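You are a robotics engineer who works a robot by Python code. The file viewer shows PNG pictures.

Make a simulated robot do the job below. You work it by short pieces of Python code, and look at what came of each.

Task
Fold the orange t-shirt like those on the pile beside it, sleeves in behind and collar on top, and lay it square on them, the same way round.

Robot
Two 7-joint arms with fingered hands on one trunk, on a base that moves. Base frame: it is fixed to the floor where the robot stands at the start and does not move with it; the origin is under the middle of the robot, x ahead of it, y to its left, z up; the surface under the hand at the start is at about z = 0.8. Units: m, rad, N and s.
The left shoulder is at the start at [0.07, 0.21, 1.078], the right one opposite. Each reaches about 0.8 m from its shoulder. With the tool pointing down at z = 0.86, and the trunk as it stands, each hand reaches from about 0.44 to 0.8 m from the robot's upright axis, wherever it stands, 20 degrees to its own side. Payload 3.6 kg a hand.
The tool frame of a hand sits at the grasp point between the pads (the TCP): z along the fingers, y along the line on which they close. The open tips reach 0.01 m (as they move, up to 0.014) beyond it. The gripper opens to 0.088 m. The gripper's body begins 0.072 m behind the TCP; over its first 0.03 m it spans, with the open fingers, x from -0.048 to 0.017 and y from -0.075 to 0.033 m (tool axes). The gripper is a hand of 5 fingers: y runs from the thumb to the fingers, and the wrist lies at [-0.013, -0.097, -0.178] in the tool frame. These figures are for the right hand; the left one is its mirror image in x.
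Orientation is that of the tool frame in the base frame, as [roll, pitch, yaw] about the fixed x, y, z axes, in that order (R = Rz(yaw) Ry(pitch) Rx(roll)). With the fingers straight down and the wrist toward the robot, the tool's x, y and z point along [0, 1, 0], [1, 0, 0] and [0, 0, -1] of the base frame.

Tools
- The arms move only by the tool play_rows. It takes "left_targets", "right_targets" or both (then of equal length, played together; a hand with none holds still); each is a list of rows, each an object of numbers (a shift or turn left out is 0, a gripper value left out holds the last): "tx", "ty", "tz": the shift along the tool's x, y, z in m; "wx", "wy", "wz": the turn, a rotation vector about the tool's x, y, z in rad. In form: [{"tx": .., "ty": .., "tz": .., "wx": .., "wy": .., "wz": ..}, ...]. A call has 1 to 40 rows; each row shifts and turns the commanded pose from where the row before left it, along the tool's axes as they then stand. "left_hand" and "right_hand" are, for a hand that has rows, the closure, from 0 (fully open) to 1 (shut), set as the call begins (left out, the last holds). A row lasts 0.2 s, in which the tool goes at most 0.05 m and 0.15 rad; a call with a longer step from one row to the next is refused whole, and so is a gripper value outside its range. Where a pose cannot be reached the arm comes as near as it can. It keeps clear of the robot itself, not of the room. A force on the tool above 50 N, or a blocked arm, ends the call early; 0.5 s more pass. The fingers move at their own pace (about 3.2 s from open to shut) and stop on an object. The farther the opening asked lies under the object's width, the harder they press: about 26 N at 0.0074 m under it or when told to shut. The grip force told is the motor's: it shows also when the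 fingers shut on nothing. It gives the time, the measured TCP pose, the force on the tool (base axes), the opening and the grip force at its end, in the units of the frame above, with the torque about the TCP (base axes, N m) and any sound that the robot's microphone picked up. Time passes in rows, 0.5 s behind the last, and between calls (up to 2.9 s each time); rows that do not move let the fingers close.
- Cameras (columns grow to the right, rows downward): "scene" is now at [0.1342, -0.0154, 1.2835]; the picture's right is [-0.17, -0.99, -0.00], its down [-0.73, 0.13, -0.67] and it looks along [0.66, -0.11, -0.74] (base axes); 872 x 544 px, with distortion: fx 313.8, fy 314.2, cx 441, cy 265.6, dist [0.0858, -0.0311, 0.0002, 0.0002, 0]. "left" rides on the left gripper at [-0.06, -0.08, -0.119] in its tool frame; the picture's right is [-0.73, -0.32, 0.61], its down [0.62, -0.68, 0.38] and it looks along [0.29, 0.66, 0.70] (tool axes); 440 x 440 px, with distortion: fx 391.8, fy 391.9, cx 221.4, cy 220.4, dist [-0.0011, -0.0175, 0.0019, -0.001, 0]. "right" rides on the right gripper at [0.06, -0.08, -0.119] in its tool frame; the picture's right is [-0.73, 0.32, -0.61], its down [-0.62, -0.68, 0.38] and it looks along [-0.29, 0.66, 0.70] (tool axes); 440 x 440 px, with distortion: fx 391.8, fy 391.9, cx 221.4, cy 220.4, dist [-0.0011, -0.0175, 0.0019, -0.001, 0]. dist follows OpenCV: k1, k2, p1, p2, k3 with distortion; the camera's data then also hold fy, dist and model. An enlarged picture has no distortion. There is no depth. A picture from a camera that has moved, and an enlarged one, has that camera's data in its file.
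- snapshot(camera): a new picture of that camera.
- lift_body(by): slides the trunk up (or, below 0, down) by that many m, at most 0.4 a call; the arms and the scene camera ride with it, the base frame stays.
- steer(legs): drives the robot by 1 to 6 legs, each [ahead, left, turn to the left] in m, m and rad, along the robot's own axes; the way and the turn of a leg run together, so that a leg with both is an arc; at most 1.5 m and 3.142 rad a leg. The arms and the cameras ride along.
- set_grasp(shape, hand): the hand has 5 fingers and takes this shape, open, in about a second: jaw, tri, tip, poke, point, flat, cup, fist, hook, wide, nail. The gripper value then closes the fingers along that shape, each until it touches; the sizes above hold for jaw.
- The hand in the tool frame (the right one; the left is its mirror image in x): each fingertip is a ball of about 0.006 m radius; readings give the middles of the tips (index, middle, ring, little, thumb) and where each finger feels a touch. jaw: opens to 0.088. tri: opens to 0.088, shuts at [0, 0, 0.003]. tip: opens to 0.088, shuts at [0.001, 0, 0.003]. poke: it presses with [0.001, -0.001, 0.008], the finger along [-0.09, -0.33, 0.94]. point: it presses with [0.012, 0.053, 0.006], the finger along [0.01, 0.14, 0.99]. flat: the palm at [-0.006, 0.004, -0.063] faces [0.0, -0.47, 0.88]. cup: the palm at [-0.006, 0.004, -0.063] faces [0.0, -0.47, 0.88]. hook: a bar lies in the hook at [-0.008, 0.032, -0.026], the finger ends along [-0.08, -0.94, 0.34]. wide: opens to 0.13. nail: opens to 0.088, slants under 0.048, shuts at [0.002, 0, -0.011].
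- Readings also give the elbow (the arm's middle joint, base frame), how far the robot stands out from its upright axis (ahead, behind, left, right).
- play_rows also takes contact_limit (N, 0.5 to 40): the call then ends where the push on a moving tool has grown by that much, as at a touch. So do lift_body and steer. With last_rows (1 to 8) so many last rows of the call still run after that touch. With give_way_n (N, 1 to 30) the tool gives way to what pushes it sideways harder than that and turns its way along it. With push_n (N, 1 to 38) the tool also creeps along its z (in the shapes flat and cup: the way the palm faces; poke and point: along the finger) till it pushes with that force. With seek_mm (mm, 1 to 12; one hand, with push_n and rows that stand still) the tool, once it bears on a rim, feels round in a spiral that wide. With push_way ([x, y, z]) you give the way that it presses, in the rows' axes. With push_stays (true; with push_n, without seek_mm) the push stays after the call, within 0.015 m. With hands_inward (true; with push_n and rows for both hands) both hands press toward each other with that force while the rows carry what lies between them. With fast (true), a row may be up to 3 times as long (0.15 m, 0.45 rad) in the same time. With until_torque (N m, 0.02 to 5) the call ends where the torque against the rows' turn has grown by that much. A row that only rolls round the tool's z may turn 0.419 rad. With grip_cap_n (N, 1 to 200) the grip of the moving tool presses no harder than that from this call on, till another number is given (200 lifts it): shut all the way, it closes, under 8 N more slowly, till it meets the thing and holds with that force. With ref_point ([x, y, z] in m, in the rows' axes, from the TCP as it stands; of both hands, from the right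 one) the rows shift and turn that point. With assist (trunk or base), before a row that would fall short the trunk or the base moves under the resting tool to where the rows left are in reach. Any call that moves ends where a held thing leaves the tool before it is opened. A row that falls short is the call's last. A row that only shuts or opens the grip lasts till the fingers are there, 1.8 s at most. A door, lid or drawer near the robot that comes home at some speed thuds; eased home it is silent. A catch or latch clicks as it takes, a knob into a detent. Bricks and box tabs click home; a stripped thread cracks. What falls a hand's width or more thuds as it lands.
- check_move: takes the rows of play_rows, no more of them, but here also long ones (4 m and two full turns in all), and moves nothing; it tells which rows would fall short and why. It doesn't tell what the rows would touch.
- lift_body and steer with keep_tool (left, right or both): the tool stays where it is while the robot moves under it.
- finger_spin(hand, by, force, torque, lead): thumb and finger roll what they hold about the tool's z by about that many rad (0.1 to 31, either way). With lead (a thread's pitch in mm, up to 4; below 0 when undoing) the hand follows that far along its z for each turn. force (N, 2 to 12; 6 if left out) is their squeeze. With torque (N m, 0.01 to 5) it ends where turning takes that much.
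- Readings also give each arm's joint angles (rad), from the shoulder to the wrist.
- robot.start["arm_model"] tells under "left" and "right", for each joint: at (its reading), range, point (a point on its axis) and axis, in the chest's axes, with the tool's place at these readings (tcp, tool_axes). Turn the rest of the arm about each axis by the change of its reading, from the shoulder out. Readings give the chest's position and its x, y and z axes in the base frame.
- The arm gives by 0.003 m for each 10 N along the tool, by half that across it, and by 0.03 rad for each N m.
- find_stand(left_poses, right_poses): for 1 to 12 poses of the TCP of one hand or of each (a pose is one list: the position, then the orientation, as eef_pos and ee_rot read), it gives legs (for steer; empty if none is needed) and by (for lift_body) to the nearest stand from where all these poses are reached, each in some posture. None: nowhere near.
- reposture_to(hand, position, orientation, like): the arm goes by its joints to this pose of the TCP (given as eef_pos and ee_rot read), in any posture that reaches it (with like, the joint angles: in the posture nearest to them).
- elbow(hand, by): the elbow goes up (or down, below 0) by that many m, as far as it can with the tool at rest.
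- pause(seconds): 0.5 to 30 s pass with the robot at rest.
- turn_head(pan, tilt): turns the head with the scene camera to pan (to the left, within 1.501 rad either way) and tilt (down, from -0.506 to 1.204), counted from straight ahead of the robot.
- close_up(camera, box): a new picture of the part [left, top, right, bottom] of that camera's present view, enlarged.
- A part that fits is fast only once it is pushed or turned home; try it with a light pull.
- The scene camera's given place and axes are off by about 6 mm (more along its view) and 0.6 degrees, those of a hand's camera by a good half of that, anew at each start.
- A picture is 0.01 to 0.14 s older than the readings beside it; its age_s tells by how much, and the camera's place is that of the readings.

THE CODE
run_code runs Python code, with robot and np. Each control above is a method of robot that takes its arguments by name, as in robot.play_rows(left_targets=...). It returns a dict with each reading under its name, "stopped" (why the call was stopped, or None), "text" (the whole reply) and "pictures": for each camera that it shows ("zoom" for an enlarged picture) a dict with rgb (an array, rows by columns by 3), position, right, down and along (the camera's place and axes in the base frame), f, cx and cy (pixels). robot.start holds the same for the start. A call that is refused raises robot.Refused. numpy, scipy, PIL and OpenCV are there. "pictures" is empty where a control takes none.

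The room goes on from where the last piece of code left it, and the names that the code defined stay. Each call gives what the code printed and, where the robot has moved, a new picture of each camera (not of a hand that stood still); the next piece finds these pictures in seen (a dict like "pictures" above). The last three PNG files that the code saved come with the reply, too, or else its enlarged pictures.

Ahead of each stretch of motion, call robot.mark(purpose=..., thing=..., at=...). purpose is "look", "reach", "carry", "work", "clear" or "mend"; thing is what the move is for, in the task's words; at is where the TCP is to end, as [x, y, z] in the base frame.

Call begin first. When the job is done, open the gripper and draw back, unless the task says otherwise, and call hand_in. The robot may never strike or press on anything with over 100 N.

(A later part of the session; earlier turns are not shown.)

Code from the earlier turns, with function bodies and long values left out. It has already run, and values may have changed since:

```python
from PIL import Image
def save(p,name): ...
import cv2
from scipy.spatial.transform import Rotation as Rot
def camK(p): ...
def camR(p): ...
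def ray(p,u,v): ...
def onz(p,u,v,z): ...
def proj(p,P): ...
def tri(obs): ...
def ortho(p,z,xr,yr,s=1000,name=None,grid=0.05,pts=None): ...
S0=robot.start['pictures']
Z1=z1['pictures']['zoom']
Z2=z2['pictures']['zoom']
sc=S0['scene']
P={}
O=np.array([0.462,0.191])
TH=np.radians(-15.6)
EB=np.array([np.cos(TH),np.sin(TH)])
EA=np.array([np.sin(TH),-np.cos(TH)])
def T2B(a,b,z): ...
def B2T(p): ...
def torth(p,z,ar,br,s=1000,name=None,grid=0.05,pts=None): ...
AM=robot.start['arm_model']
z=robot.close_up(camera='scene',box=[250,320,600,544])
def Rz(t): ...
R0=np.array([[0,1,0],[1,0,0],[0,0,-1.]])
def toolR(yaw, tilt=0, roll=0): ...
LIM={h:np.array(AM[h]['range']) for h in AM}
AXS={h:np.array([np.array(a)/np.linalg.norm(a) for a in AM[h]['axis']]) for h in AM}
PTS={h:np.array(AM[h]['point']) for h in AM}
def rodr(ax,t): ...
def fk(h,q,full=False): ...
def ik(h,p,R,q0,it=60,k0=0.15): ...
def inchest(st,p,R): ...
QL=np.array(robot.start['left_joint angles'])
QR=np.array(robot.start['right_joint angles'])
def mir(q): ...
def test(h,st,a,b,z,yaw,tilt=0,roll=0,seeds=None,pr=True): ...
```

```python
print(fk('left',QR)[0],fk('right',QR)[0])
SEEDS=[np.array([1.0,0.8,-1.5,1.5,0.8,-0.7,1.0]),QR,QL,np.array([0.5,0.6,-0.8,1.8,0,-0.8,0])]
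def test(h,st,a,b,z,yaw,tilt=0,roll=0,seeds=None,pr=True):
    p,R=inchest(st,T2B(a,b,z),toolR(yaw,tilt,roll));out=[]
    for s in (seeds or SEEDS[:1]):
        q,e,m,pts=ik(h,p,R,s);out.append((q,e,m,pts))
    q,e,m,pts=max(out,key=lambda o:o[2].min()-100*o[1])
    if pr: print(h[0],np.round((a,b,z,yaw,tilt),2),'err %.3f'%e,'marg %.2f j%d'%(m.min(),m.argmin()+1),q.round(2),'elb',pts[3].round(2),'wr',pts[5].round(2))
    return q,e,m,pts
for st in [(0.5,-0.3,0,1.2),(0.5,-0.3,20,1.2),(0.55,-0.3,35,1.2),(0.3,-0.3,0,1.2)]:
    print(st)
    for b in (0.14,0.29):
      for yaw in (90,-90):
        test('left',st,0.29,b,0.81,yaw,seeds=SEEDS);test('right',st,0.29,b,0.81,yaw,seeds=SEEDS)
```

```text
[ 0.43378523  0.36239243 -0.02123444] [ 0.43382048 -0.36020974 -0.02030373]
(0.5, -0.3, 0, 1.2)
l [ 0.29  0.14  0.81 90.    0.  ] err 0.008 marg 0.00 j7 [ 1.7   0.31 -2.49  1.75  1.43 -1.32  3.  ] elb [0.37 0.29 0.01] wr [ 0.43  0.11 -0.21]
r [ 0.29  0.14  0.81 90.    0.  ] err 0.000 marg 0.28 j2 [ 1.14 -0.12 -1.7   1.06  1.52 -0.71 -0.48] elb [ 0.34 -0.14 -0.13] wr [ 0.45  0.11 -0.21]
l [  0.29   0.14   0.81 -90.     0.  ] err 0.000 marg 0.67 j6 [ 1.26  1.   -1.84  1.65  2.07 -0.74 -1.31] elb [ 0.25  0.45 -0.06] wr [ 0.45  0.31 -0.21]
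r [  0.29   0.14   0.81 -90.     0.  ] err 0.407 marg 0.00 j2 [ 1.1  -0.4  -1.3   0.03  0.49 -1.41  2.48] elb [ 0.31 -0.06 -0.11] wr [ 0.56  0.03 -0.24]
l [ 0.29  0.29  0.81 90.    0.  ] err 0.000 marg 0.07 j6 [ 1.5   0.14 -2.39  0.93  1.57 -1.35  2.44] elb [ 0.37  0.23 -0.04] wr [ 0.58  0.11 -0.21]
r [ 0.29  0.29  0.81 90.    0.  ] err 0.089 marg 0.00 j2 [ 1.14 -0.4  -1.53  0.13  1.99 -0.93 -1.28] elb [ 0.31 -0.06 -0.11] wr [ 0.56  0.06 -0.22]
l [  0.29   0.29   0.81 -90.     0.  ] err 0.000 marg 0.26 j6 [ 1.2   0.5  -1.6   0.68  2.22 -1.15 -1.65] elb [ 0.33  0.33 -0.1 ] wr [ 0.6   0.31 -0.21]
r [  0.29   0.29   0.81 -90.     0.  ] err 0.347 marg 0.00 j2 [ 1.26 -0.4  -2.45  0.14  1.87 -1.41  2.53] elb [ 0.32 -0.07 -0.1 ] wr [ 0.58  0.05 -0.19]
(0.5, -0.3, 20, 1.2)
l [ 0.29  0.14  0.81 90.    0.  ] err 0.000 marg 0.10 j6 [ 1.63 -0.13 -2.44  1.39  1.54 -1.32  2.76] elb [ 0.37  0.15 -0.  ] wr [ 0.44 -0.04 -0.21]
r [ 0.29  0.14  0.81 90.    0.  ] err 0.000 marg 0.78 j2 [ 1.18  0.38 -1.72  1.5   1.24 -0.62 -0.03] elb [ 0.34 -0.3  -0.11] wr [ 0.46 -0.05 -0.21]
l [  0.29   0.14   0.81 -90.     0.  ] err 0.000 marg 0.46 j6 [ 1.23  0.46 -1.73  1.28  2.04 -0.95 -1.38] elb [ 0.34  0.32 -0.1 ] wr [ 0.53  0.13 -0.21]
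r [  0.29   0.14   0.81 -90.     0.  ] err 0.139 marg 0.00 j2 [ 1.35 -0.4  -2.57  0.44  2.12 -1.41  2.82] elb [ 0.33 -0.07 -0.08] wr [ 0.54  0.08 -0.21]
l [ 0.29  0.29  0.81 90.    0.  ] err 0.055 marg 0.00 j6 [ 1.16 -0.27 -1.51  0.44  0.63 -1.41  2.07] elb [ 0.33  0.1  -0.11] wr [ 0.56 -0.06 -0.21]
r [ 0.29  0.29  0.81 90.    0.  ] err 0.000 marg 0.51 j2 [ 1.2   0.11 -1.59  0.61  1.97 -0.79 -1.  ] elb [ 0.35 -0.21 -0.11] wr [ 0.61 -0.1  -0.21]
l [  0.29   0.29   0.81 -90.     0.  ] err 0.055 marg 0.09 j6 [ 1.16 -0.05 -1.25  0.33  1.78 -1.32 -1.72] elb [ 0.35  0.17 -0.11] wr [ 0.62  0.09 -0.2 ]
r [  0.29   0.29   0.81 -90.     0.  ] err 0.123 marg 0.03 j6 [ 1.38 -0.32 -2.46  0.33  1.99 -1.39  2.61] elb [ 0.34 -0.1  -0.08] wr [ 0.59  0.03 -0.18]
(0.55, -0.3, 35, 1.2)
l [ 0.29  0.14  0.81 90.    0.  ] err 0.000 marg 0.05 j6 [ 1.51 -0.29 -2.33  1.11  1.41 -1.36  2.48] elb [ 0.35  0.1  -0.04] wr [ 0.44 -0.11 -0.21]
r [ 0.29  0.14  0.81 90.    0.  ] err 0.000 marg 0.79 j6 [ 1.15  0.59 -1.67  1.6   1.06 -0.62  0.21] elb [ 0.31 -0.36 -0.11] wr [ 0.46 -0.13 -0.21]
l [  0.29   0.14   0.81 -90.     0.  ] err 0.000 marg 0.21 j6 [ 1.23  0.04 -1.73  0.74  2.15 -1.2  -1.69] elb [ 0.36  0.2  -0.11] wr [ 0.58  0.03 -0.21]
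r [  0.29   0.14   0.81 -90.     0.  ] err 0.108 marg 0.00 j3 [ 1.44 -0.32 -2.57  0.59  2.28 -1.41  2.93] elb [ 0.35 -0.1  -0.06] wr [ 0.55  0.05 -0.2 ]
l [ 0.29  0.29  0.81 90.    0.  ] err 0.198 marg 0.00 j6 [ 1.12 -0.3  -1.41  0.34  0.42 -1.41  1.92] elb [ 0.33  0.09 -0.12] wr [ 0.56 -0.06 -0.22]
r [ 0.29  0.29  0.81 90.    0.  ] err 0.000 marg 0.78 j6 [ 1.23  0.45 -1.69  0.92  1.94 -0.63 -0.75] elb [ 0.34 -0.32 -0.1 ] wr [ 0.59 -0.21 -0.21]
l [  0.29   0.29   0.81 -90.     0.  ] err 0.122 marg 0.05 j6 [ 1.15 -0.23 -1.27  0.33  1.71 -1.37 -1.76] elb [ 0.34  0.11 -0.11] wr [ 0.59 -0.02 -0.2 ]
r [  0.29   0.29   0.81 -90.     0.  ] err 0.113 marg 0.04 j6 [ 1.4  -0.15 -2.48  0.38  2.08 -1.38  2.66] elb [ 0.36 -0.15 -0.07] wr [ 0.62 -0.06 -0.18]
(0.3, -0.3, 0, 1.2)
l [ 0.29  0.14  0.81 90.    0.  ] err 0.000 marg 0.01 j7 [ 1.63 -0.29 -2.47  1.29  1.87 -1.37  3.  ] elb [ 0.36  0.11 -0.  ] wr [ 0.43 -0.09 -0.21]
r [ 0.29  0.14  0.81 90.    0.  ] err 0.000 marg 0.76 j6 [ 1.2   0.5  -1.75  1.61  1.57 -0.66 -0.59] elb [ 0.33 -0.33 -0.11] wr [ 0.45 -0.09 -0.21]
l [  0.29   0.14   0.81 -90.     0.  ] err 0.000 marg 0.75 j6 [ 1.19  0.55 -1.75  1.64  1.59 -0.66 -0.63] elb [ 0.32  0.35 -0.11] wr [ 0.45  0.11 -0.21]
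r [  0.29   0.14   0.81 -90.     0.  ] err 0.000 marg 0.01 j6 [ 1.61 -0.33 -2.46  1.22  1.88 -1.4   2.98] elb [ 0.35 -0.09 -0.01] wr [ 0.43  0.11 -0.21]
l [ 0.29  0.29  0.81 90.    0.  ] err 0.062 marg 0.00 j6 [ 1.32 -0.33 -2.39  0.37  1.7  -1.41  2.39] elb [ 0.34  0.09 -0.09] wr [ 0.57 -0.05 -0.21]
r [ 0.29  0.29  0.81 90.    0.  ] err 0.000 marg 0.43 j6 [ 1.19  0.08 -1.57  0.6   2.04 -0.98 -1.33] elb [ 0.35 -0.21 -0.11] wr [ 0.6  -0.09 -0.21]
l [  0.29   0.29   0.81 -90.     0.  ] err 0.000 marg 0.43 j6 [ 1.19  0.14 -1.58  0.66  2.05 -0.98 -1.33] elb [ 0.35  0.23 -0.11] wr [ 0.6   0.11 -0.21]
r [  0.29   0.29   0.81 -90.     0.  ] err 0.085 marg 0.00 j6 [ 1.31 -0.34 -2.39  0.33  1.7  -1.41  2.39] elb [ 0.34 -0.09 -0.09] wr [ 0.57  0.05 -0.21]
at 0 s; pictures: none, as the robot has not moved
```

```python
def segd(p1,q1,p2,q2):
    t=np.linspace(0,1,15)[:,None];A=p1+(q1-p1)*t;B=p2+(q2-p2)*t
    return np.linalg.norm(A[:,None]-B[None],axis=2).min()
def caps(h,q):
    p,R,pts,axs=fk(h,q,True);sx=1 if h=='right' else -1
    w=lambda v:p+R@(np.array(v)*[sx,1,1])
    return [(pts[1],pts[3],0.055),(pts[3],pts[5],0.05),(pts[5],w([-0.013,-0.03,-0.09]),0.045),(w([-0.013,-0.0,-0.08]),w([-0.013,0.01,-0.02]),0.035),(w([0.06,-0.08,-0.119]),w([0.05,-0.09,-0.14]),0.025)]
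def gap(ql,qr):
    return min(segd(a[0],a[1],b[0],b[1])-a[2]-b[2] for a in caps('left',ql) for b in caps('right',qr))
def both(st,L,Rr):
    ql=test('left',st,*L)[0];qr=test('right',st,*Rr)[0];print('   gap %.3f'%gap(ql,qr))
st=(0.305,-0.30,0,1.2)
print('step1');both(st,(0.09,0.42,0.81,0),(0.515,0.42,0.81,0));both(st,(0.09,0.53,1.21,0,40),(0.515,0.53,1.21,0,40));both(st,(0.09,0.13,0.82,0,25),(0.515,0.13,0.82,0,25))
print('step2');both(st,(0.165,0.46,0.81,0),(0.515,0.37,0.81,0));both(st,(0.165,0.16,0.82,0,25),(0.515,0.25,0.82,0,25))
for st in [(0.305,-0.30,0,1.2),(0.40,-0.30,20,1.2),(0.45,-0.28,30,1.2),(0.5,-0.28,35,1.2)]:
    print('step3',st);both(st,(0.515,0.14,0.81,-45),(0.515,0.28,0.81,90));both(st,(0.08,0.14,0.82,-45),(0.08,0.28,0.82,90))
    print('pick');both(st,(0.28,0.14,0.81,45),(0.28,0.28,0.81,135))
for st in [(0.70,-0.28,-30,1.2),(0.62,-0.26,-35,1.2),(0.7,-0.24,-40,1.2)]:
    print('place',st);both(st,(0.63,0.32,1.08,-135),(0.63,0.18,1.08,-45));both(st,(0.87,0.32,0.86,-135),(0.87,0.18,0.86,-45))
```

```text
step1
l [0.09 0.42 0.81 0.   0.  ] err 0.000 marg 0.45 j4 [ 1.17  0.26 -1.44  0.48  1.13 -0.63  0.38] elb [ 0.35  0.26 -0.11] wr [ 0.62  0.23 -0.21]
r [0.52 0.42 0.81 0.   0.  ] err 0.000 marg 0.44 j4 [ 1.17  0.25 -1.44  0.48  1.13 -0.63  0.38] elb [ 0.35 -0.26 -0.11] wr [ 0.62 -0.22 -0.21]
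   gap 0.255
l [ 0.09  0.53  1.21  0.   40.  ] err 0.000 marg 0.69 j4 [ 1.62  0.37 -1.28  0.72  0.72 -0.57  0.64] elb [0.36 0.3  0.02] wr [0.64 0.23 0.08]
r [ 0.52  0.53  1.21  0.   40.  ] err 0.000 marg 0.69 j4 [ 1.62  0.36 -1.28  0.72  0.72 -0.57  0.65] elb [ 0.36 -0.29  0.02] wr [ 0.64 -0.22  0.08]
   gap 0.255
l [ 0.09  0.13  0.82  0.   25.  ] err 0.000 marg 0.33 j4 [ 0.42  1.08 -1.3   2.18 -0.48 -1.08  1.67] elb [ 0.14  0.47 -0.15] wr [ 0.27  0.23 -0.26]
r [ 0.52  0.13  0.82  0.   25.  ] err 0.000 marg 0.33 j6 [ 0.41  1.07 -1.3   2.18 -0.48 -1.08  1.67] elb [ 0.14 -0.47 -0.15] wr [ 0.27 -0.22 -0.26]
   gap 0.255
step2
l [0.16 0.46 0.81 0.   0.  ] err 0.068 marg 0.30 j4 [ 1.22  0.08 -1.86  0.33  1.46 -0.57  0.49] elb [ 0.35  0.21 -0.11] wr [ 0.62  0.16 -0.23]
r [0.52 0.37 0.81 0.   0.  ] err 0.000 marg 0.67 j6 [ 1.13  0.53 -1.48  1.04  0.84 -0.74  0.8 ] elb [ 0.32 -0.34 -0.12] wr [ 0.57 -0.22 -0.21]
   gap 0.195
l [ 0.16  0.16  0.82  0.   25.  ] err 0.000 marg 0.23 j6 [ 0.43  0.8  -1.23  2.09 -0.42 -1.19  1.48] elb [ 0.17  0.41 -0.21] wr [ 0.3   0.15 -0.26]
r [ 0.52  0.25  0.82  0.   25.  ] err 0.000 marg 0.52 j6 [ 0.68  0.9  -1.3   1.83 -0.24 -0.89  1.56] elb [ 0.21 -0.43 -0.16] wr [ 0.39 -0.22 -0.26]
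   gap 0.197
step3 (0.305, -0.3, 0, 1.2)
l [  0.52   0.14   0.81 -45.     0.  ] err 0.000 marg 0.29 j2 [ 1.03 -0.11 -1.65  1.3   0.57 -0.96  0.87] elb [ 0.33  0.15 -0.16] wr [ 0.38 -0.13 -0.21]
r [ 0.52  0.28  0.81 90.    0.  ] err 0.000 marg 0.26 j6 [ 1.14  0.55 -1.46  0.79  2.08 -1.16 -1.59] elb [ 0.32 -0.35 -0.11] wr [ 0.59 -0.31 -0.21]
   gap 0.060
l [  0.08   0.14   0.82 -45.     0.  ] err 0.000 marg 0.56 j4 [ 1.07  1.18 -1.66  1.95  1.05 -0.5   0.16] elb [ 0.19  0.48 -0.07] wr [ 0.38  0.3  -0.2 ]
r [8.0e-02 2.8e-01 8.2e-01 9.0e+01 0.0e+00] err 0.147 marg 0.00 j2 [ 1.14 -0.4  -1.37  0.03  1.8  -0.95 -1.28] elb [ 0.32 -0.06 -0.11] wr [ 0.57  0.03 -0.22]
   gap 0.085
pick
l [ 0.28  0.14  0.81 45.    0.  ] err 0.000 marg 0.11 j6 [ 1.66 -0.1  -2.4   1.7   1.21 -1.3   2.75] elb [0.37 0.16 0.01] wr [ 0.36 -0.03 -0.21]
r [  0.28   0.28   0.81 135.     0.  ] err 0.065 marg 0.04 j6 [ 1.21 -0.11 -1.55  0.33  2.01 -1.37 -2.01] elb [ 0.35 -0.15 -0.1 ] wr [ 0.61 -0.05 -0.2 ]
   gap 0.032
step3 (0.4, -0.3, 20, 1.2)
l [  0.52   0.14   0.81 -45.     0.  ] err 0.000 marg 0.20 j2 [ 0.99 -0.2  -1.66  1.29  0.7  -0.87  0.55] elb [ 0.31  0.12 -0.16] wr [ 0.34 -0.17 -0.21]
r [ 0.52  0.28  0.81 90.    0.  ] err 0.000 marg 0.55 j6 [ 0.99  1.03 -1.4   1.33  2.03 -0.86 -1.27] elb [ 0.22 -0.46 -0.09] wr [ 0.48 -0.4  -0.21]
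   gap 0.060
l [  0.08   0.14   0.82 -45.     0.  ] err 0.000 marg 0.78 j6 [ 1.16  0.81 -1.63  1.53  1.66 -0.63 -0.59] elb [ 0.28  0.41 -0.09] wr [ 0.49  0.24 -0.2 ]
r [8.0e-02 2.8e-01 8.2e-01 9.0e+01 0.0e+00] err 0.050 marg 0.28 j2 [ 1.16 -0.13 -1.45  0.47  1.75 -0.78 -0.87] elb [ 0.35 -0.14 -0.11] wr [ 0.59 -0.   -0.2 ]
   gap 0.030
pick
l [ 0.28  0.14  0.81 45.    0.  ] err 0.000 marg 0.12 j6 [ 1.57 -0.12 -2.3   1.61  1.   -1.29  2.45] elb [ 0.37  0.15 -0.02] wr [ 0.36 -0.07 -0.21]
r [  0.28   0.28   0.81 135.     0.  ] err 0.012 marg 0.02 j6 [ 1.2   0.1  -1.52  0.33  2.07 -1.4  -1.92] elb [ 0.36 -0.21 -0.11] wr [ 0.63 -0.17 -0.21]
   gap 0.065
step3 (0.45, -0.28, 30, 1.2)
l [  0.52   0.14   0.81 -45.     0.  ] err 0.000 marg 0.19 j2 [ 0.97 -0.21 -1.69  1.35  0.75 -0.87  0.42] elb [ 0.31  0.12 -0.17] wr [ 0.32 -0.17 -0.21]
r [ 0.52  0.28  0.81 90.    0.  ] err 0.000 marg 0.76 j6 [ 0.97  1.26 -1.5   1.58  2.03 -0.65 -1.13] elb [ 0.17 -0.49 -0.07] wr [ 0.42 -0.43 -0.21]
   gap 0.060
l [  0.08   0.14   0.82 -45.     0.  ] err 0.000 marg 0.64 j6 [ 1.15  0.63 -1.55  1.31  1.79 -0.77 -0.86] elb [ 0.31  0.37 -0.11] wr [ 0.54  0.21 -0.2 ]
r [8.0e-02 2.8e-01 8.2e-01 9.0e+01 0.0e+00] err 0.034 marg 0.33 j2 [ 1.16 -0.07 -1.4   0.41  1.71 -0.78 -0.82] elb [ 0.35 -0.16 -0.11] wr [ 0.61 -0.05 -0.21]
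   gap 0.043
pick
l [ 0.28  0.14  0.81 45.    0.  ] err 0.000 marg 0.13 j6 [ 1.53 -0.11 -2.24  1.61  0.89 -1.29  2.32] elb [ 0.37  0.15 -0.03] wr [ 0.35 -0.08 -0.21]
r [  0.28   0.28   0.81 135.     0.  ] err 0.000 marg 0.19 j6 [ 1.19  0.38 -1.57  0.72  2.12 -1.23 -1.7 ] elb [ 0.34 -0.29 -0.11] wr [ 0.61 -0.22 -0.21]
   gap 0.074
step3 (0.5, -0.28, 35, 1.2)
l [  0.52   0.14   0.81 -45.     0.  ] err 0.000 marg 0.24 j2 [ 1.01 -0.17 -1.71  1.38  0.86 -0.82  0.3 ] elb [ 0.32  0.13 -0.16] wr [ 0.33 -0.16 -0.21]
r [ 0.52  0.28  0.81 90.    0.  ] err 0.000 marg 0.85 j6 [ 1.    1.28 -1.56  1.64  1.97 -0.57 -0.99] elb [ 0.17 -0.49 -0.06] wr [ 0.4  -0.42 -0.21]
   gap 0.060
l [  0.08   0.14   0.82 -45.     0.  ] err 0.000 marg 0.49 j6 [ 1.14  0.47 -1.47  1.01  1.89 -0.92 -1.11] elb [ 0.33  0.32 -0.12] wr [ 0.58  0.2  -0.2 ]
r [8.0e-02 2.8e-01 8.2e-01 9.0e+01 0.0e+00] err 0.060 marg 0.30 j4 [ 1.16 -0.08 -1.36  0.33  1.68 -0.77 -0.8 ] elb [ 0.35 -0.16 -0.12] wr [ 0.61 -0.07 -0.21]
   gap 0.029
pick
l [ 0.28  0.14  0.81 45.    0.  ] err 0.000 marg 0.14 j6 [ 1.45 -0.02 -2.15  1.58  0.78 -1.28  2.13] elb [ 0.37  0.18 -0.05] wr [ 0.37 -0.07 -0.21]
r [  0.28   0.28   0.81 135.     0.  ] err 0.000 marg 0.19 j6 [ 1.18  0.35 -1.52  0.63  2.11 -1.23 -1.69] elb [ 0.34 -0.29 -0.11] wr [ 0.61 -0.23 -0.21]
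   gap 0.074
place (0.7, -0.28, -30, 1.2)
l [   0.63    0.32    1.08 -135.      0.  ] err 0.055 marg 0.00 j6 [ 2.23  0.96 -2.47  1.26  2.66 -1.41 -1.81] elb [0.23 0.45 0.1 ] wr [0.52 0.45 0.06]
r [  0.63   0.18   1.08 -45.     0.  ] err 0.219 marg 0.00 j2 [ 2.22 -0.4  -1.84  1.14  1.74 -1.41  2.  ] elb [ 0.29 -0.06  0.16] wr [0.36 0.22 0.13]
   gap 0.089
l [   0.87    0.32    0.86 -135.      0.  ] err 0.000 marg 0.01 j6 [ 1.3   0.25 -1.63  0.41  2.23 -1.4  -1.82] elb [ 0.36  0.26 -0.08] wr [ 0.64  0.24 -0.16]
r [  0.87   0.18   0.86 -45.     0.  ] err 0.000 marg 0.16 j6 [ 1.64 -0.14 -2.19  1.54  1.03 -1.25  2.19] elb [ 0.37 -0.14  0.01] wr [ 0.39  0.1  -0.16]
   gap 0.067
place (0.62, -0.26, -35, 1.2)
l [   0.63    0.32    1.08 -135.      0.  ] err 0.015 marg 0.00 j6 [ 2.13  1.06 -2.21  1.42  2.5  -1.41 -1.55] elb [0.22 0.47 0.08] wr [0.51 0.42 0.06]
r [  0.63   0.18   1.08 -45.     0.  ] err 0.092 marg 0.00 j2 [ 2.23 -0.4  -1.82  1.37  1.68 -1.41  2.01] elb [ 0.29 -0.06  0.16] wr [0.31 0.22 0.09]
   gap 0.071
l [   0.87    0.32    0.86 -135.      0.  ] err 0.002 marg 0.00 j6 [ 1.28  0.11 -1.44  0.19  2.07 -1.41 -1.8 ] elb [ 0.36  0.22 -0.08] wr [ 0.65  0.22 -0.16]
r [  0.87   0.18   0.86 -45.     0.  ] err 0.000 marg 0.19 j6 [ 1.59  0.03 -2.13  1.61  0.89 -1.23  2.05] elb [ 0.38 -0.19 -0.01] wr [ 0.41  0.05 -0.16]
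   gap 0.068
place (0.7, -0.24, -40, 1.2)
l [   0.63    0.32    1.08 -135.      0.  ] err 0.142 marg 0.00 j6 [ 1.96  1.5  -1.78  1.61  2.25 -1.41 -1.45] elb [0.12 0.52 0.01] wr [0.4  0.51 0.06]
r [  0.63   0.18   1.08 -45.     0.  ] err 0.271 marg 0.00 j2 [ 2.36 -0.4  -1.7   1.28  1.76 -1.41  2.06] elb [ 0.26 -0.06  0.19] wr [0.28 0.23 0.17]
   gap 0.117
l [   0.87    0.32    0.86 -135.      0.  ] err 0.000 marg 0.26 j6 [ 1.24  0.79 -1.55  1.18  2.11 -1.15 -1.49] elb [ 0.29  0.41 -0.08] wr [ 0.56  0.33 -0.16]
r [  0.87   0.18   0.86 -45.     0.  ] err 0.000 marg 0.14 j6 [ 1.61 -0.25 -2.15  1.57  0.98 -1.28  2.17] elb [ 0.36 -0.11 -0.  ] wr [ 0.33  0.14 -0.16]
   gap 0.074
at 0 s; pictures: none, as the robot has not moved
```

```python
LAST=dict(robot.start)
def upd(r,pr=True):
    global LAST
    LAST=r
    if pr: show(r)
    return r
def tpose(h,r=None):
    r=r or LAST
    p=B2T(r[h+'_eef_pos']);M=Rz(-TH)@Rot.from_euler('xyz',r[h+'_ee_rot']).as_matrix()
    e=Rot.from_matrix(R0.T@M).as_euler('ZXY',degrees=True)
    return np.r_[p,-e[0],-e[1],e[2]]
def stand(r=None):
    r=r or LAST;x,y,t=r['robot x, y, heading'];q=B2T([x,y]);return (q[0],q[1],np.degrees(t-TH),r['chest position'][2])
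def show(r):
    print('t',r['t'],'stopped',r['stopped'],'stand',np.round(stand(r),3))
    for h in('left','right'):
        print(' ',h[0],tpose(h,r).round(3).tolist(),'F',r[h+'_force'],'w',r[h+'_gripper_width'],'g',r[h+'_grasp_force'],'q',np.round(r[h+'_joint angles'],2).tolist())
def leg_to(a,b,hd):
    x,y,t=LAST['robot x, y, heading'];d=Rz(-t)[:2,:2]@(T2B(a,b,0)[:2]-[x,y]);th=TH+np.radians(hd)-t
    if abs(th)<1e-4: return [float(d[0]),float(d[1]),0.0]
    V=np.array([[np.sin(th),-(1-np.cos(th))],[1-np.cos(th),np.sin(th)]])/th
    v=np.linalg.solve(V,d);return [float(v[0]),float(v[1]),float(th)]
print(tpose('left'),tpose('right'))
lg=leg_to(0.305,-0.285,0);print(lg)
robot.mark(purpose='reach',thing='orange t-shirt',at=T2B(0.515,0.42,0.81).tolist())
r=upd(robot.steer(legs=[lg]))
r=upd(robot.lift_body(by=0.10))
print(r['text'])
```

```text
[ 0.12416179  0.04318021  1.1123     15.6691479  -0.09125215  0.1145917 ] [ 0.5397034   0.12597764  1.056      15.66896539 -0.02333923  0.        ]
[0.10729587089844349, -0.010988091480269085, -0.2712713633111154]
t 1.7 stopped None stand [ 0.306 -0.282  0.302  1.078]
  l [0.243, 0.186, 1.112, 0.315, -0.206, 0.229] F [0.0, 0.0, -0.1] w 0.0877 g 0.1 q [2.58, 0.48, -2.05, 1.91, 1.8, -1.2, 1.31]
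  r [0.666, 0.155, 1.056, 0.314, -0.206, 0.115] F [-0.7, -0.4, 0.5] w 0.0877 g 0.1 q [0.2, 1.94, 0.11, 2.08, 1.71, -1.1, 0.58]
t 3.6 stopped None stand [ 0.306 -0.282  0.302  1.178]
  l [0.243, 0.185, 1.212, 0.315, -0.206, 0.229] F [0.0, 0.0, 0.1] w 0.0877 g 0.1 q [2.58, 0.48, -2.05, 1.91, 1.8, -1.2, 1.31]
  r [0.666, 0.155, 1.156, 0.314, -0.091, -0.0] F [-0.2, 0.3, 0.0] w 0.0877 g 0.0 q [0.2, 1.94, 0.11, 2.08, 1.71, -1.1, 0.58]
t: 3.6
left_eef_pos: [0.5748, -0.0924, 1.2115]
left_ee_rot: [-3.138, -0.004, 1.304]
left_force: [0.0, 0.0, 0.1]
left_moment: [-0.01, 0.01, -0.01]
left_gripper_width: 0.0877
left_grasp_force: 0.1
left_shape: jaw
left_fingertips: [[-0.0054, 0.0489, 0.0022], [0.0089, 0.0501, 0.0033], [0.0228, 0.0504, 0.0], [0.0361, 0.0481, -0.0155], [-0.0011, -0.0501, 0.0012]]
left_joint angles: [2.583, 0.482, -2.046, 1.909, 1.796, -1.196, 1.306]
left_elbow: [0.416, 0.231, 1.412]
right_eef_pos: [0.4318, -0.4919, 1.1555]
right_ee_rot: [-3.14, 0.0, 1.304]
right_force: [-0.2, 0.3, 0.0]
right_moment: [-0.08, -0.03, -0.02]
right_gripper_width: 0.0877
right_grasp_force: 0.0
right_shape: jaw
right_fingertips: [[0.0044, 0.0491, 0.0017], [-0.0085, 0.0501, 0.0031], [-0.023, 0.0507, -0.0001], [-0.0355, 0.0475, -0.016], [0.0006, -0.0508, 0.0003]]
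right_joint angles: [0.202, 1.944, 0.11, 2.084, 1.709, -1.1, 0.583]
right_elbow: [0.047, -0.522, 1.296]
trunk travel left (down, up): [-0.714, 0.226]
robot x, y, heading: [0.1079, -0.028, -0.267]
stands out: [0.54, 0.27, 0.4, 0.57]
chest position: [0.1072, -0.0273, 1.1781]
chest axes: [[0.9642, -0.265, -0.0022], [0.265, 0.9642, 0.0011], [0.0018, -0.0016, 1.0]]
head pan, tilt: [-0.169, 0.833]
at 4 s; pictures: scene, right, left
```

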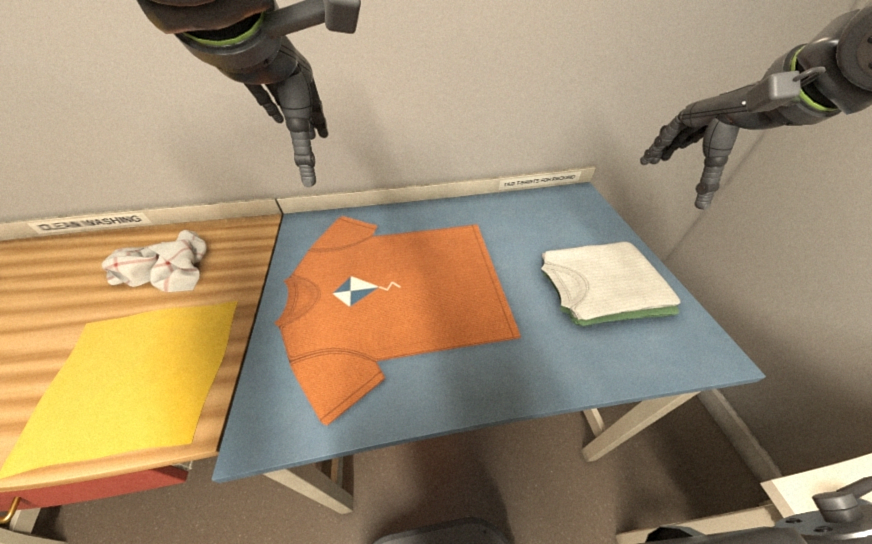

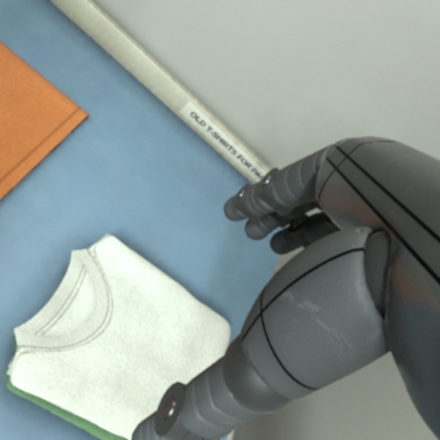

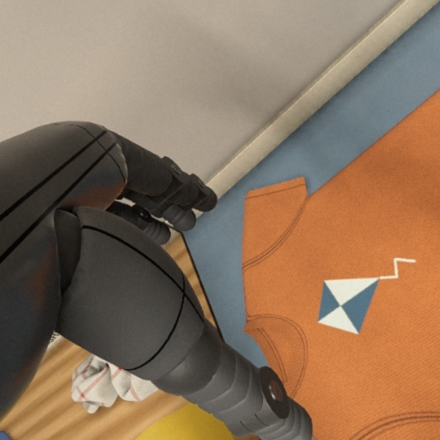

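```python
S1=dict(seen)
def zoom(cam,box,name):
    z=robot.close_up(camera=cam,box=box)['pictures']['zoom'];save(z,name);return z
Z3=zoom('scene',[530,230,690,335],'z1.png')
Z4=zoom('right',[0,210,240,440],'z2.png')
Z5=zoom('scene',[260,205,540,435],'z3.png')
for nm,(u,v,zs) in dict(top=(762,483,(0.3,0.45,0.6,0.75)),rail=(617,533,(0,0.1,0.2)),skirt=(700,395,(0,0.05)),skirt2=(755,475,(0,0.05))).items():
    print(nm,[B2T(onz(S1['scene'],u,v,z)).round(2) for z in zs])
X,e=tri([(S1['scene'],762,483),(S0['scene'],834,494)]);print(B2T(X),e)
```

```text
top [array([ 1.22, -0.13,  0.3 ]), array([ 1.1 , -0.13,  0.45]), array([ 0.97, -0.13,  0.6 ]), array([ 0.85, -0.14,  0.75])]
rail [array([ 0.9 , -0.17,  0.  ]), array([ 0.86, -0.17,  0.1 ]), array([ 0.81, -0.17,  0.2 ])]
skirt [array([1.47, 0.19, 0.  ]), array([1.43, 0.17, 0.05])]
skirt2 [array([ 1.47, -0.1 , -0.  ]), array([ 1.42, -0.1 ,  0.05])]
[ 0.87051975 -0.12956472  0.69993503] [0.01512255055883071, 0.015122550558830713]
at 4 s; pictures: z1.png, z2.png, z3.png
```

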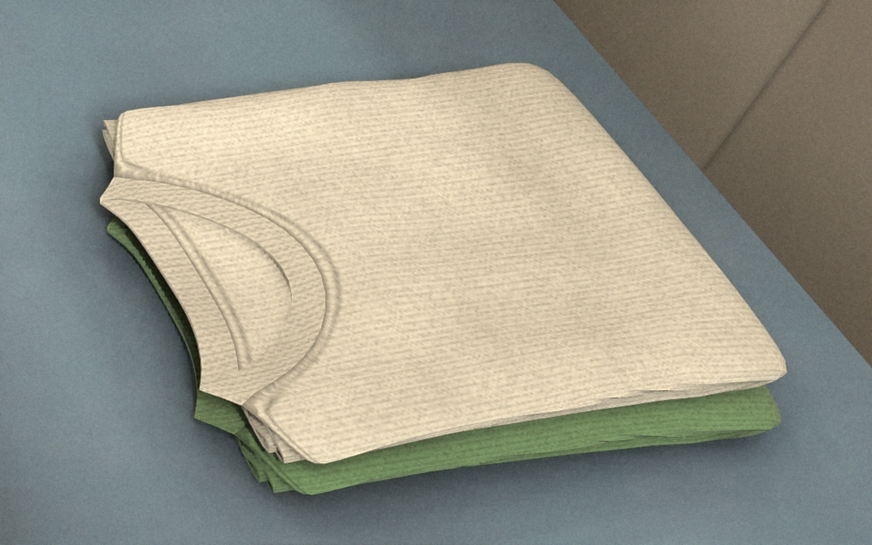

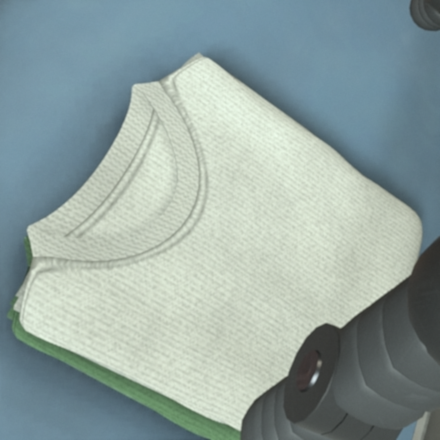

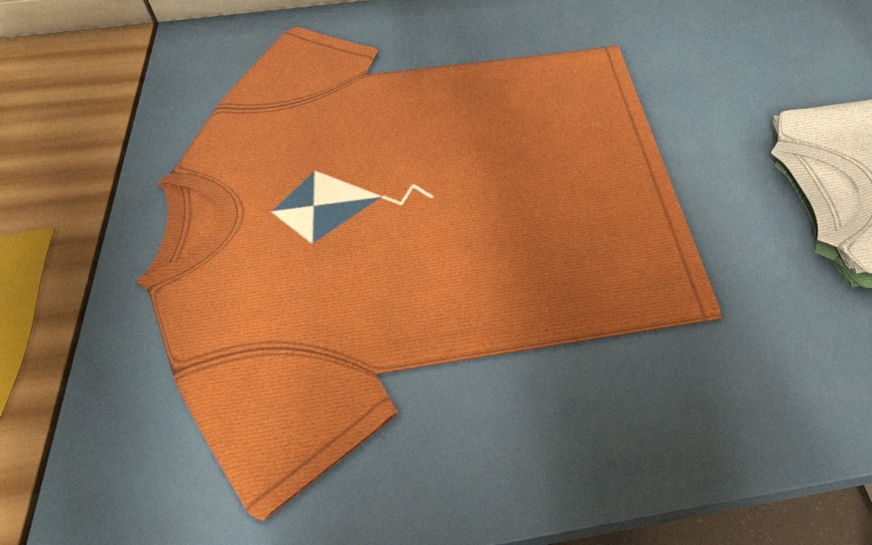

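```python
for nm,o in dict(colfar=[(Z1,114,190),(Z3,100,201),(Z4,135,84)],colnear=[(Z1,181,332),(Z3,200,390),(Z4,27,229)],necknear=[(Z1,217,347),(Z3,243,405),(Z4,34,257)],shnear=[(Z1,277,399),(Z3,313,462),(Z4,24,330)],shfar=[(Z1,146,131),(Z3,124,112),(Z4,205,58)],green=[(Z1,169,361),(Z3,194,418)]).items():
    X,e=tri(o);print(nm,B2T(X).round(4),np.round(e,4))
pts5=dict(hemfar=(620,46),hemnear=(721,319),pitnear=(378,375),cuffnear_lo=(397,412),cuffnear_hi=(262,521),colnear=(137,281),colfar=(159,182),cufffar_hi=(294,27),cufffar_lo=(378,49),kitetop=(271,211),kitebot=(381,196))
pts2=dict(hemfar=(686,131),hemnear=(768,430),pitnear=(343,399),cuffnear_lo=(359,441),cuffnear_hi=(196,506),colnear=(105,265),colfar=(140,180),cufffar_hi=(305,60),cufffar_lo=(397,94),kitetop=(254,227),kitebot=(377,233))
for k in pts5: print(k,B2T(onz(Z5,*pts5[k],0.802)).round(3),B2T(P[k]).round(3),B2T(tri([(Z5,*pts5[k]),(Z2,*pts2[k])])[0]).round(3))
a=torth(Z3,0.835,(0.58,0.95),(0.08,0.42),s=1500);b=torth(Z4,0.835,(0.58,0.95),(0.08,0.42),s=1500)
Image.fromarray(np.hstack([a,b])).save('o.png')
a=torth(S1['scene'],0.802,(-0.1,1.0),(-0.05,0.68),name='o2.png')
```

```text
colfar [0.6356 0.299  0.8258] [0.0021 0.0013 0.0015]
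colnear [0.6373 0.1919 0.8265] [0.0015 0.0019 0.0004]
necknear [0.6495 0.1808 0.8292] [0.0013 0.0015 0.0002]
shnear [0.6669 0.1504 0.8283] [0.0012 0.0029 0.002 ]
shfar [0.6611 0.3408 0.8358] [0.0018 0.0008 0.0011]
green [0.6393 0.1902 0.8078] [0.0018 0.0018]
hemfar [0.535 0.506 0.802] [0.537 0.506 0.802] [0.535 0.504 0.803]
hemnear [0.533 0.143 0.802] [0.537 0.142 0.802] [0.535 0.143 0.802]
pitnear [0.242 0.141 0.802] [0.245 0.14  0.802] [0.243 0.14  0.802]
cuffnear_lo [0.256 0.107 0.802] [0.259 0.104 0.802] [0.257 0.11  0.795]
cuffnear_hi [0.157 0.043 0.802] [0.16  0.042 0.802] [0.158 0.043 0.8  ]
colnear [0.033 0.265 0.802] [0.037 0.261 0.802] [0.031 0.271 0.794]
colfar [0.034 0.381 0.802] [0.036 0.377 0.802] [0.031 0.389 0.793]
cufffar_hi [0.156 0.605 0.802] [0.156 0.601 0.802] [0.154 0.616 0.794]
cufffar_lo [0.255 0.548 0.802] [0.258 0.544 0.802] [0.256 0.553 0.797]
kitetop [0.146 0.326 0.802] [0.15  0.321 0.802] [0.146 0.331 0.795]
kitebot [0.251 0.327 0.802] [0.254 0.324 0.802] [0.252 0.328 0.799]
at 4 s; pictures: o.png, o2.png
```

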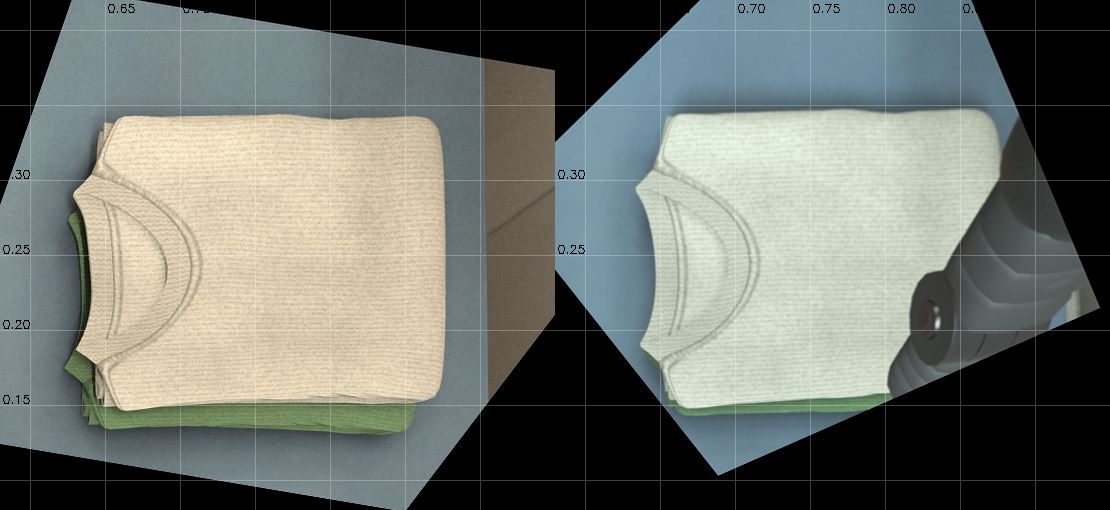

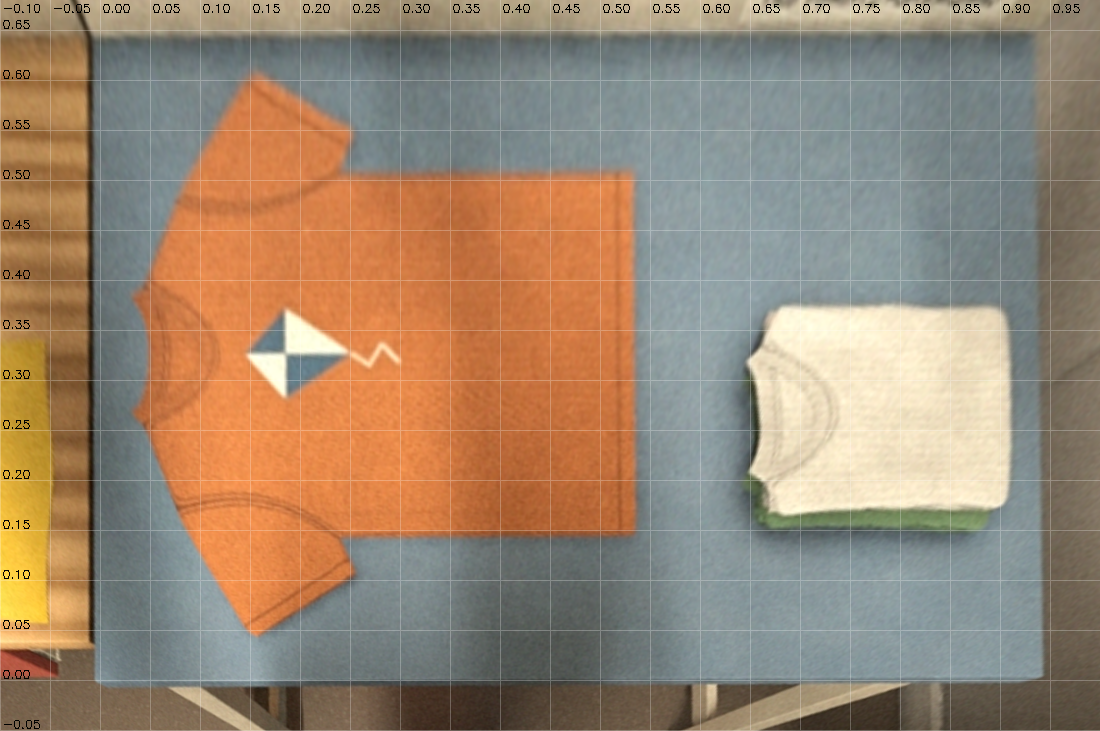

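```python
from scipy.interpolate import PchipInterpolator, CubicSpline
def ease(n,e=0.25):
    t=np.linspace(0,1,400);v=np.minimum(1,np.minimum(t,1-t)/e+0.08) if e>0 else np.ones_like(t)
    s=np.r_[0,np.cumsum((v[1:]+v[:-1])/2)];s/=s[-1];return np.interp(np.arange(1,n+1)/n,t,s)
def pad(w): w=list(w);return w+[0]*(6-len(w))
def samples(h,wps,n,ts=None,e=0.25,start=None):
    W=np.array([tpose(h) if start is None else pad(start)]+[pad(w) for w in wps],float)
    if ts is None:
        d=np.linalg.norm(np.diff(W[:,:3],axis=0),axis=1)+np.linalg.norm(np.diff(W[:,3:],axis=0),axis=1)*0.002+1e-6;ts=np.r_[0,np.cumsum(d)]/d.sum()
    f=PchipInterpolator(ts,W,axis=0);return f(ease(n,e))
def torows(h,S,start=None):
    w=tpose(h) if start is None else pad(start);p=T2B(*w[:3]);R=toolR(*w[3:]);rows=[]
    for s in S:
        p2=T2B(*s[:3]);R2=toolR(*s[3:]);t=R.T@(p2-p);v=Rot.from_matrix(R.T@R2).as_rotvec()
        rows.append(dict(zip(['tx','ty','tz','wx','wy','wz'],[float(round(x,6)) for x in np.r_[t,v]])));p,R=p2,R2
    return rows
def mx(rows): return (round(max(np.linalg.norm([r['tx'],r['ty'],r['tz']]) for r in rows),3),round(max(np.linalg.norm([r['wx'],r['wy'],r['wz']]) for r in rows),3))
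def still(n): return [dict(tx=0.0) for _ in range(n)]
SL=samples('left',[(0.11,0.39,0.95,0,0),(0.087,0.425,0.835,0,0)],16);SR=samples('right',[(0.53,0.39,0.94,0,0),(0.510,0.425,0.835,0,0)],16)
rl,rr=torows('left',SL),torows('right',SR);print(mx(rl),mx(rr))
c=robot.check_move(left_targets=rl,right_targets=rr);print(c['text']);print([k for k in c])
# the whole first fold, as a test only
FL=[(0.087,0.425,0.81,0,0),(0.087,0.46,1.0,0,20),(0.087,0.53,1.21,0,40),(0.087,0.33,1.0,0,30),(0.087,0.125,0.82,0,25)]
FR=[(0.51,)+w[1:] for w in FL]
c=robot.check_move(left_targets=torows('left',np.vstack([SL[3::4],[pad(w) for w in FL]])),right_targets=torows('right',np.vstack([SR[3::4],[pad(w) for w in FR]])));print(c['text'])
```

```text
(np.float64(0.04), np.float64(0.001)) (np.float64(0.039), np.float64(0.001))
right hand would fall short: row 11, 12, 13, 14, 15, 16 (row 11: joint 1, 2 at its end (1 is at the shoulder); short by 0.02 m and 0.0 rad; another posture of the arm reaches the last pose; with assist the robot looks for a place from which the rows are in reach)
left fingertips at the last pose, as now bent (base frame): [[0.893, -0.025, 0.834], [0.898, -0.012, 0.833], [0.901, 0.002, 0.836], [0.903, 0.015, 0.852], [0.799, 0.007, 0.835]]
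right fingertips at the last pose, as now bent (base frame): [[0.782, -0.422, 0.835], [0.779, -0.435, 0.834], [0.775, -0.449, 0.837], [0.77, -0.461, 0.853], [0.685, -0.4, 0.836]]
['stopped', 'text', 'right hand would fall short', 'left fingertips at the last pose, as now bent (base frame)', 'right fingertips at the last pose, as now bent (base frame)', 'pictures']
right hand would fall short: row 3, 4, 5, 6, 7, 8, 9 (row 3: joint 1, 2 at its end (1 is at the shoulder); short by 0.051 m and 0.0 rad; another posture of the arm reaches the last pose; with assist the robot looks for a place from which the rows are in reach)
left fingertips at the last pose, as now bent (base frame): [[0.6, 0.057, 0.84], [0.605, 0.07, 0.839], [0.608, 0.084, 0.842], [0.603, 0.099, 0.855], [0.515, 0.086, 0.798]]
right fingertips at the last pose, as now bent (base frame): [[0.489, -0.34, 0.84], [0.487, -0.354, 0.84], [0.482, -0.367, 0.843], [0.47, -0.377, 0.856], [0.401, -0.32, 0.799]]
at 4 s; pictures: scene
```

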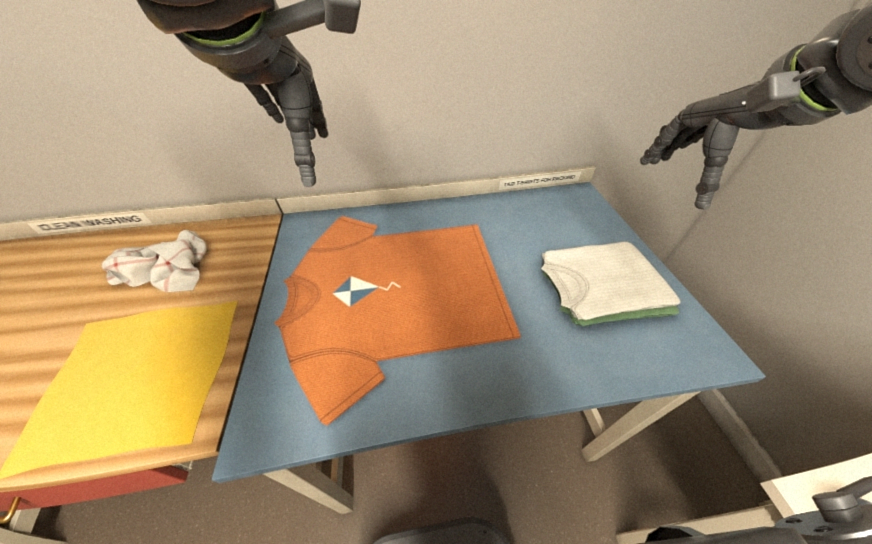

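```python
st=stand()
def chest2T(p,st=None):
    st=st or stand();return B2T(T2B(st[0],st[1],st[3])+Rz(TH+np.radians(st[2]))@p)
qg,e,m,pts=test('right',st,0.515,0.405,0.92,0)
q0=np.array(LAST['right_joint angles'])
for s in np.linspace(0,1,9):
    p,R,pts,ax=fk('right',q0+(qg-q0)*s,True);print(round(s,2),chest2T(p).round(3),'elbow',chest2T(pts[3]).round(2),'wrist',chest2T(pts[5]).round(2))
for via in [[(0.62,0.17,0.98,0,0),(0.54,0.33,0.89,0,0)],[(0.60,0.15,0.95,0,0),(0.53,0.33,0.88,0,0)]]:
    SR=samples('right',via+[(0.510,0.425,0.835,0,0)],16)
    print(robot.check_move(right_targets=torows('right',SR))['text'][:300])
```

```text
r [0.52 0.4  0.92 0.   0.  ] err 0.000 marg 0.46 j6 [ 1.38  0.61 -1.51  1.19  1.02 -0.96  0.75] elb [ 0.33 -0.36 -0.05] wr [ 0.59 -0.22 -0.08]
0.0 [0.665 0.154 1.158] elbow [ 0.8  -0.21  1.3 ] wrist [0.68 0.06 1.34]
0.12 [0.709 0.177 1.13 ] elbow [ 0.82 -0.2   1.25] wrist [0.73 0.07 1.3 ]
0.25 [0.731 0.203 1.085] elbow [ 0.82 -0.19  1.2 ] wrist [0.77 0.09 1.25]
0.38 [0.728 0.234 1.033] elbow [ 0.82 -0.16  1.15] wrist [0.77 0.13 1.2 ]
0.5 [0.7   0.269 0.984] elbow [ 0.8  -0.12  1.12] wrist [0.76 0.17 1.15]
0.62 [0.656 0.305 0.945] elbow [ 0.78 -0.07  1.1 ] wrist [0.71 0.21 1.12]
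0.75 [0.605 0.339 0.919] elbow [ 0.75 -0.03  1.1 ] wrist [0.66 0.25 1.09]
0.88 [0.556 0.372 0.91 ] elbow [0.71 0.02 1.11] wrist [0.59 0.28 1.09]
1.0 [0.515 0.405 0.92 ] elbow [0.66 0.05 1.13] wrist [0.53 0.31 1.1 ]
right hand would fall short: row 12, 13, 14, 15, 16 (row 12: joint 1, 2 at its end (1 is at the shoulder); short by 0.027 m and 0.0 rad; another posture of the arm reaches the last pose; with assist the robot looks for a place from which the rows are in reach)
right fingertips at the last pose, as n
right hand would fall short: row 12, 13, 14, 15, 16 (row 12: joint 1, 2 at its end (1 is at the shoulder); short by 0.026 m and 0.0 rad; another posture of the arm reaches the last pose; with assist the robot looks for a place from which the rows are in reach)
right fingertips at the last pose, as n
at 4 s; pictures: scene
```

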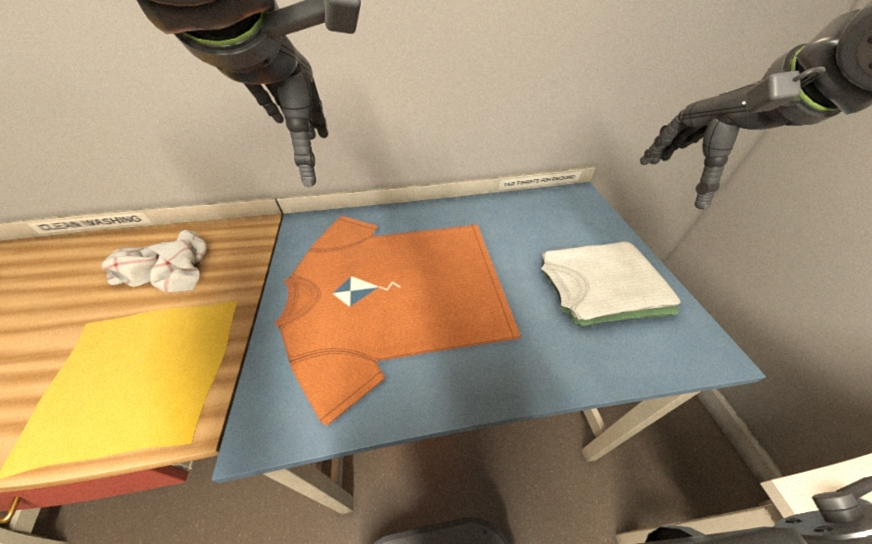

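```python
def eul(*o): return Rot.from_matrix(toolR(*o)).as_euler('xyz').tolist()
robot.mark(purpose='reach',thing='orange t-shirt, hem on the far fold line',at=T2B(0.510,0.425,0.83).tolist())
r=upd(robot.reposture_to(hand='right',position=T2B(0.515,0.405,0.92).tolist(),orientation=eul(0,0),like=[float(x) for x in qg]))
def move(L=None,R=None,n=10,ts=None,e=0.25,check=True,extra=0,**kw):
    a={}
    if L is not None: a['left_targets']=torows('left',samples('left',L,n,ts,e))
    if R is not None: a['right_targets']=torows('right',samples('right',R,n,ts,e))
    if check:
        c=robot.check_move(**a)
        if 'fall short' in c['text']: print(c['text']);raise RuntimeError('falls short')
    for k in a: a[k]=a[k]+still(extra)
    return upd(robot.play_rows(**a,**kw))
robot.mark(purpose='reach',thing='orange t-shirt, shoulder and hem on the far fold line',at=T2B(0.087,0.425,0.83).tolist())
r=move(L=[(0.11,0.39,0.95,0,0),(0.087,0.425,0.83,0,0)],R=[(0.511,0.422,0.86,0,0),(0.510,0.425,0.83,0,0)],n=16,left_hand=0.3,right_hand=0.3)
print(r['left_fingertips'],r['right_fingertips'])
```

```text
t 6.8 stopped None stand [ 0.306 -0.282  0.302  1.178]
  l [0.242, 0.185, 1.212, 0.314, -0.091, 0.115] F [0.0, 0.0, -0.1] w 0.0877 g 0.1 q [2.59, 0.48, -2.05, 1.91, 1.8, -1.2, 1.31]
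  r [0.515, 0.405, 0.92, 0.085, -0.091, 0.115] F [-0.7, 0.8, 0.4] w 0.0878 g 0.0 q [1.35, 0.61, -1.44, 1.21, 0.99, -0.99, 0.73]
t 11.3 stopped None stand [ 0.306 -0.282  0.302  1.177]
  l [0.087, 0.424, 0.831, 0.199, -0.091, -0.0] F [0.1, 0.1, 0.0] w 0.0597 g 0.0 q [1.48, 0.41, -2.09, 0.89, 1.38, -0.55, 0.78]
  r [0.51, 0.426, 0.83, 0.085, -0.091, 0.115] F [0.1, 0.0, 0.5] w 0.063 g 0.1 q [1.22, 0.45, -1.44, 0.88, 0.96, -0.79, 0.64]
[[-0.0051, 0.0363, 0.0023], [0.0092, 0.0377, 0.0024], [0.0231, 0.0366, 0.0001], [0.0361, 0.0394, -0.0123], [-0.0003, -0.0373, 0.002]] [[0.0055, 0.0381, 0.004], [-0.0094, 0.0371, 0.0034], [-0.0238, 0.0373, 0.0001], [-0.0365, 0.039, -0.0122], [-0.0001, -0.0374, 0.003]]
at 11 s; pictures: scene, right, left
```

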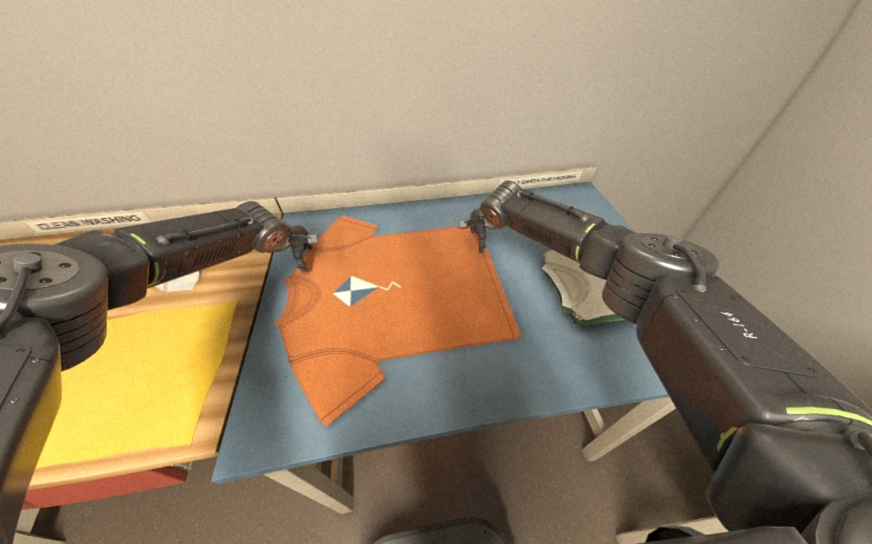

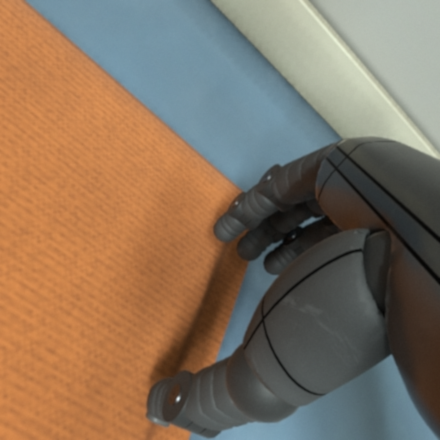

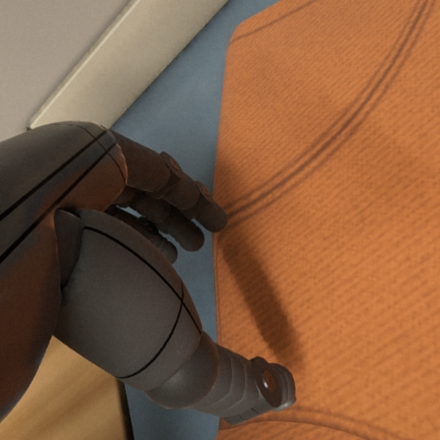

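```python
def tips(h,r=None):
    r=r or LAST;R=Rot.from_euler('xyz',r[h+'_ee_rot']).as_matrix();return [B2T(np.array(r[h+'_eef_pos'])+R@np.array(t)) for t in r[h+'_fingertips']]
a=torth(seen['left'],0.802,(0.0,0.25),(0.32,0.62),s=2000,pts=tips('left'),grid=0.025);b=torth(seen['right'],0.802,(0.36,0.61),(0.32,0.62),s=2000,pts=tips('right'),grid=0.025)
Image.fromarray(np.hstack([a,b])).save('o.png')
```

```text
at 11 s; pictures: o.png
```

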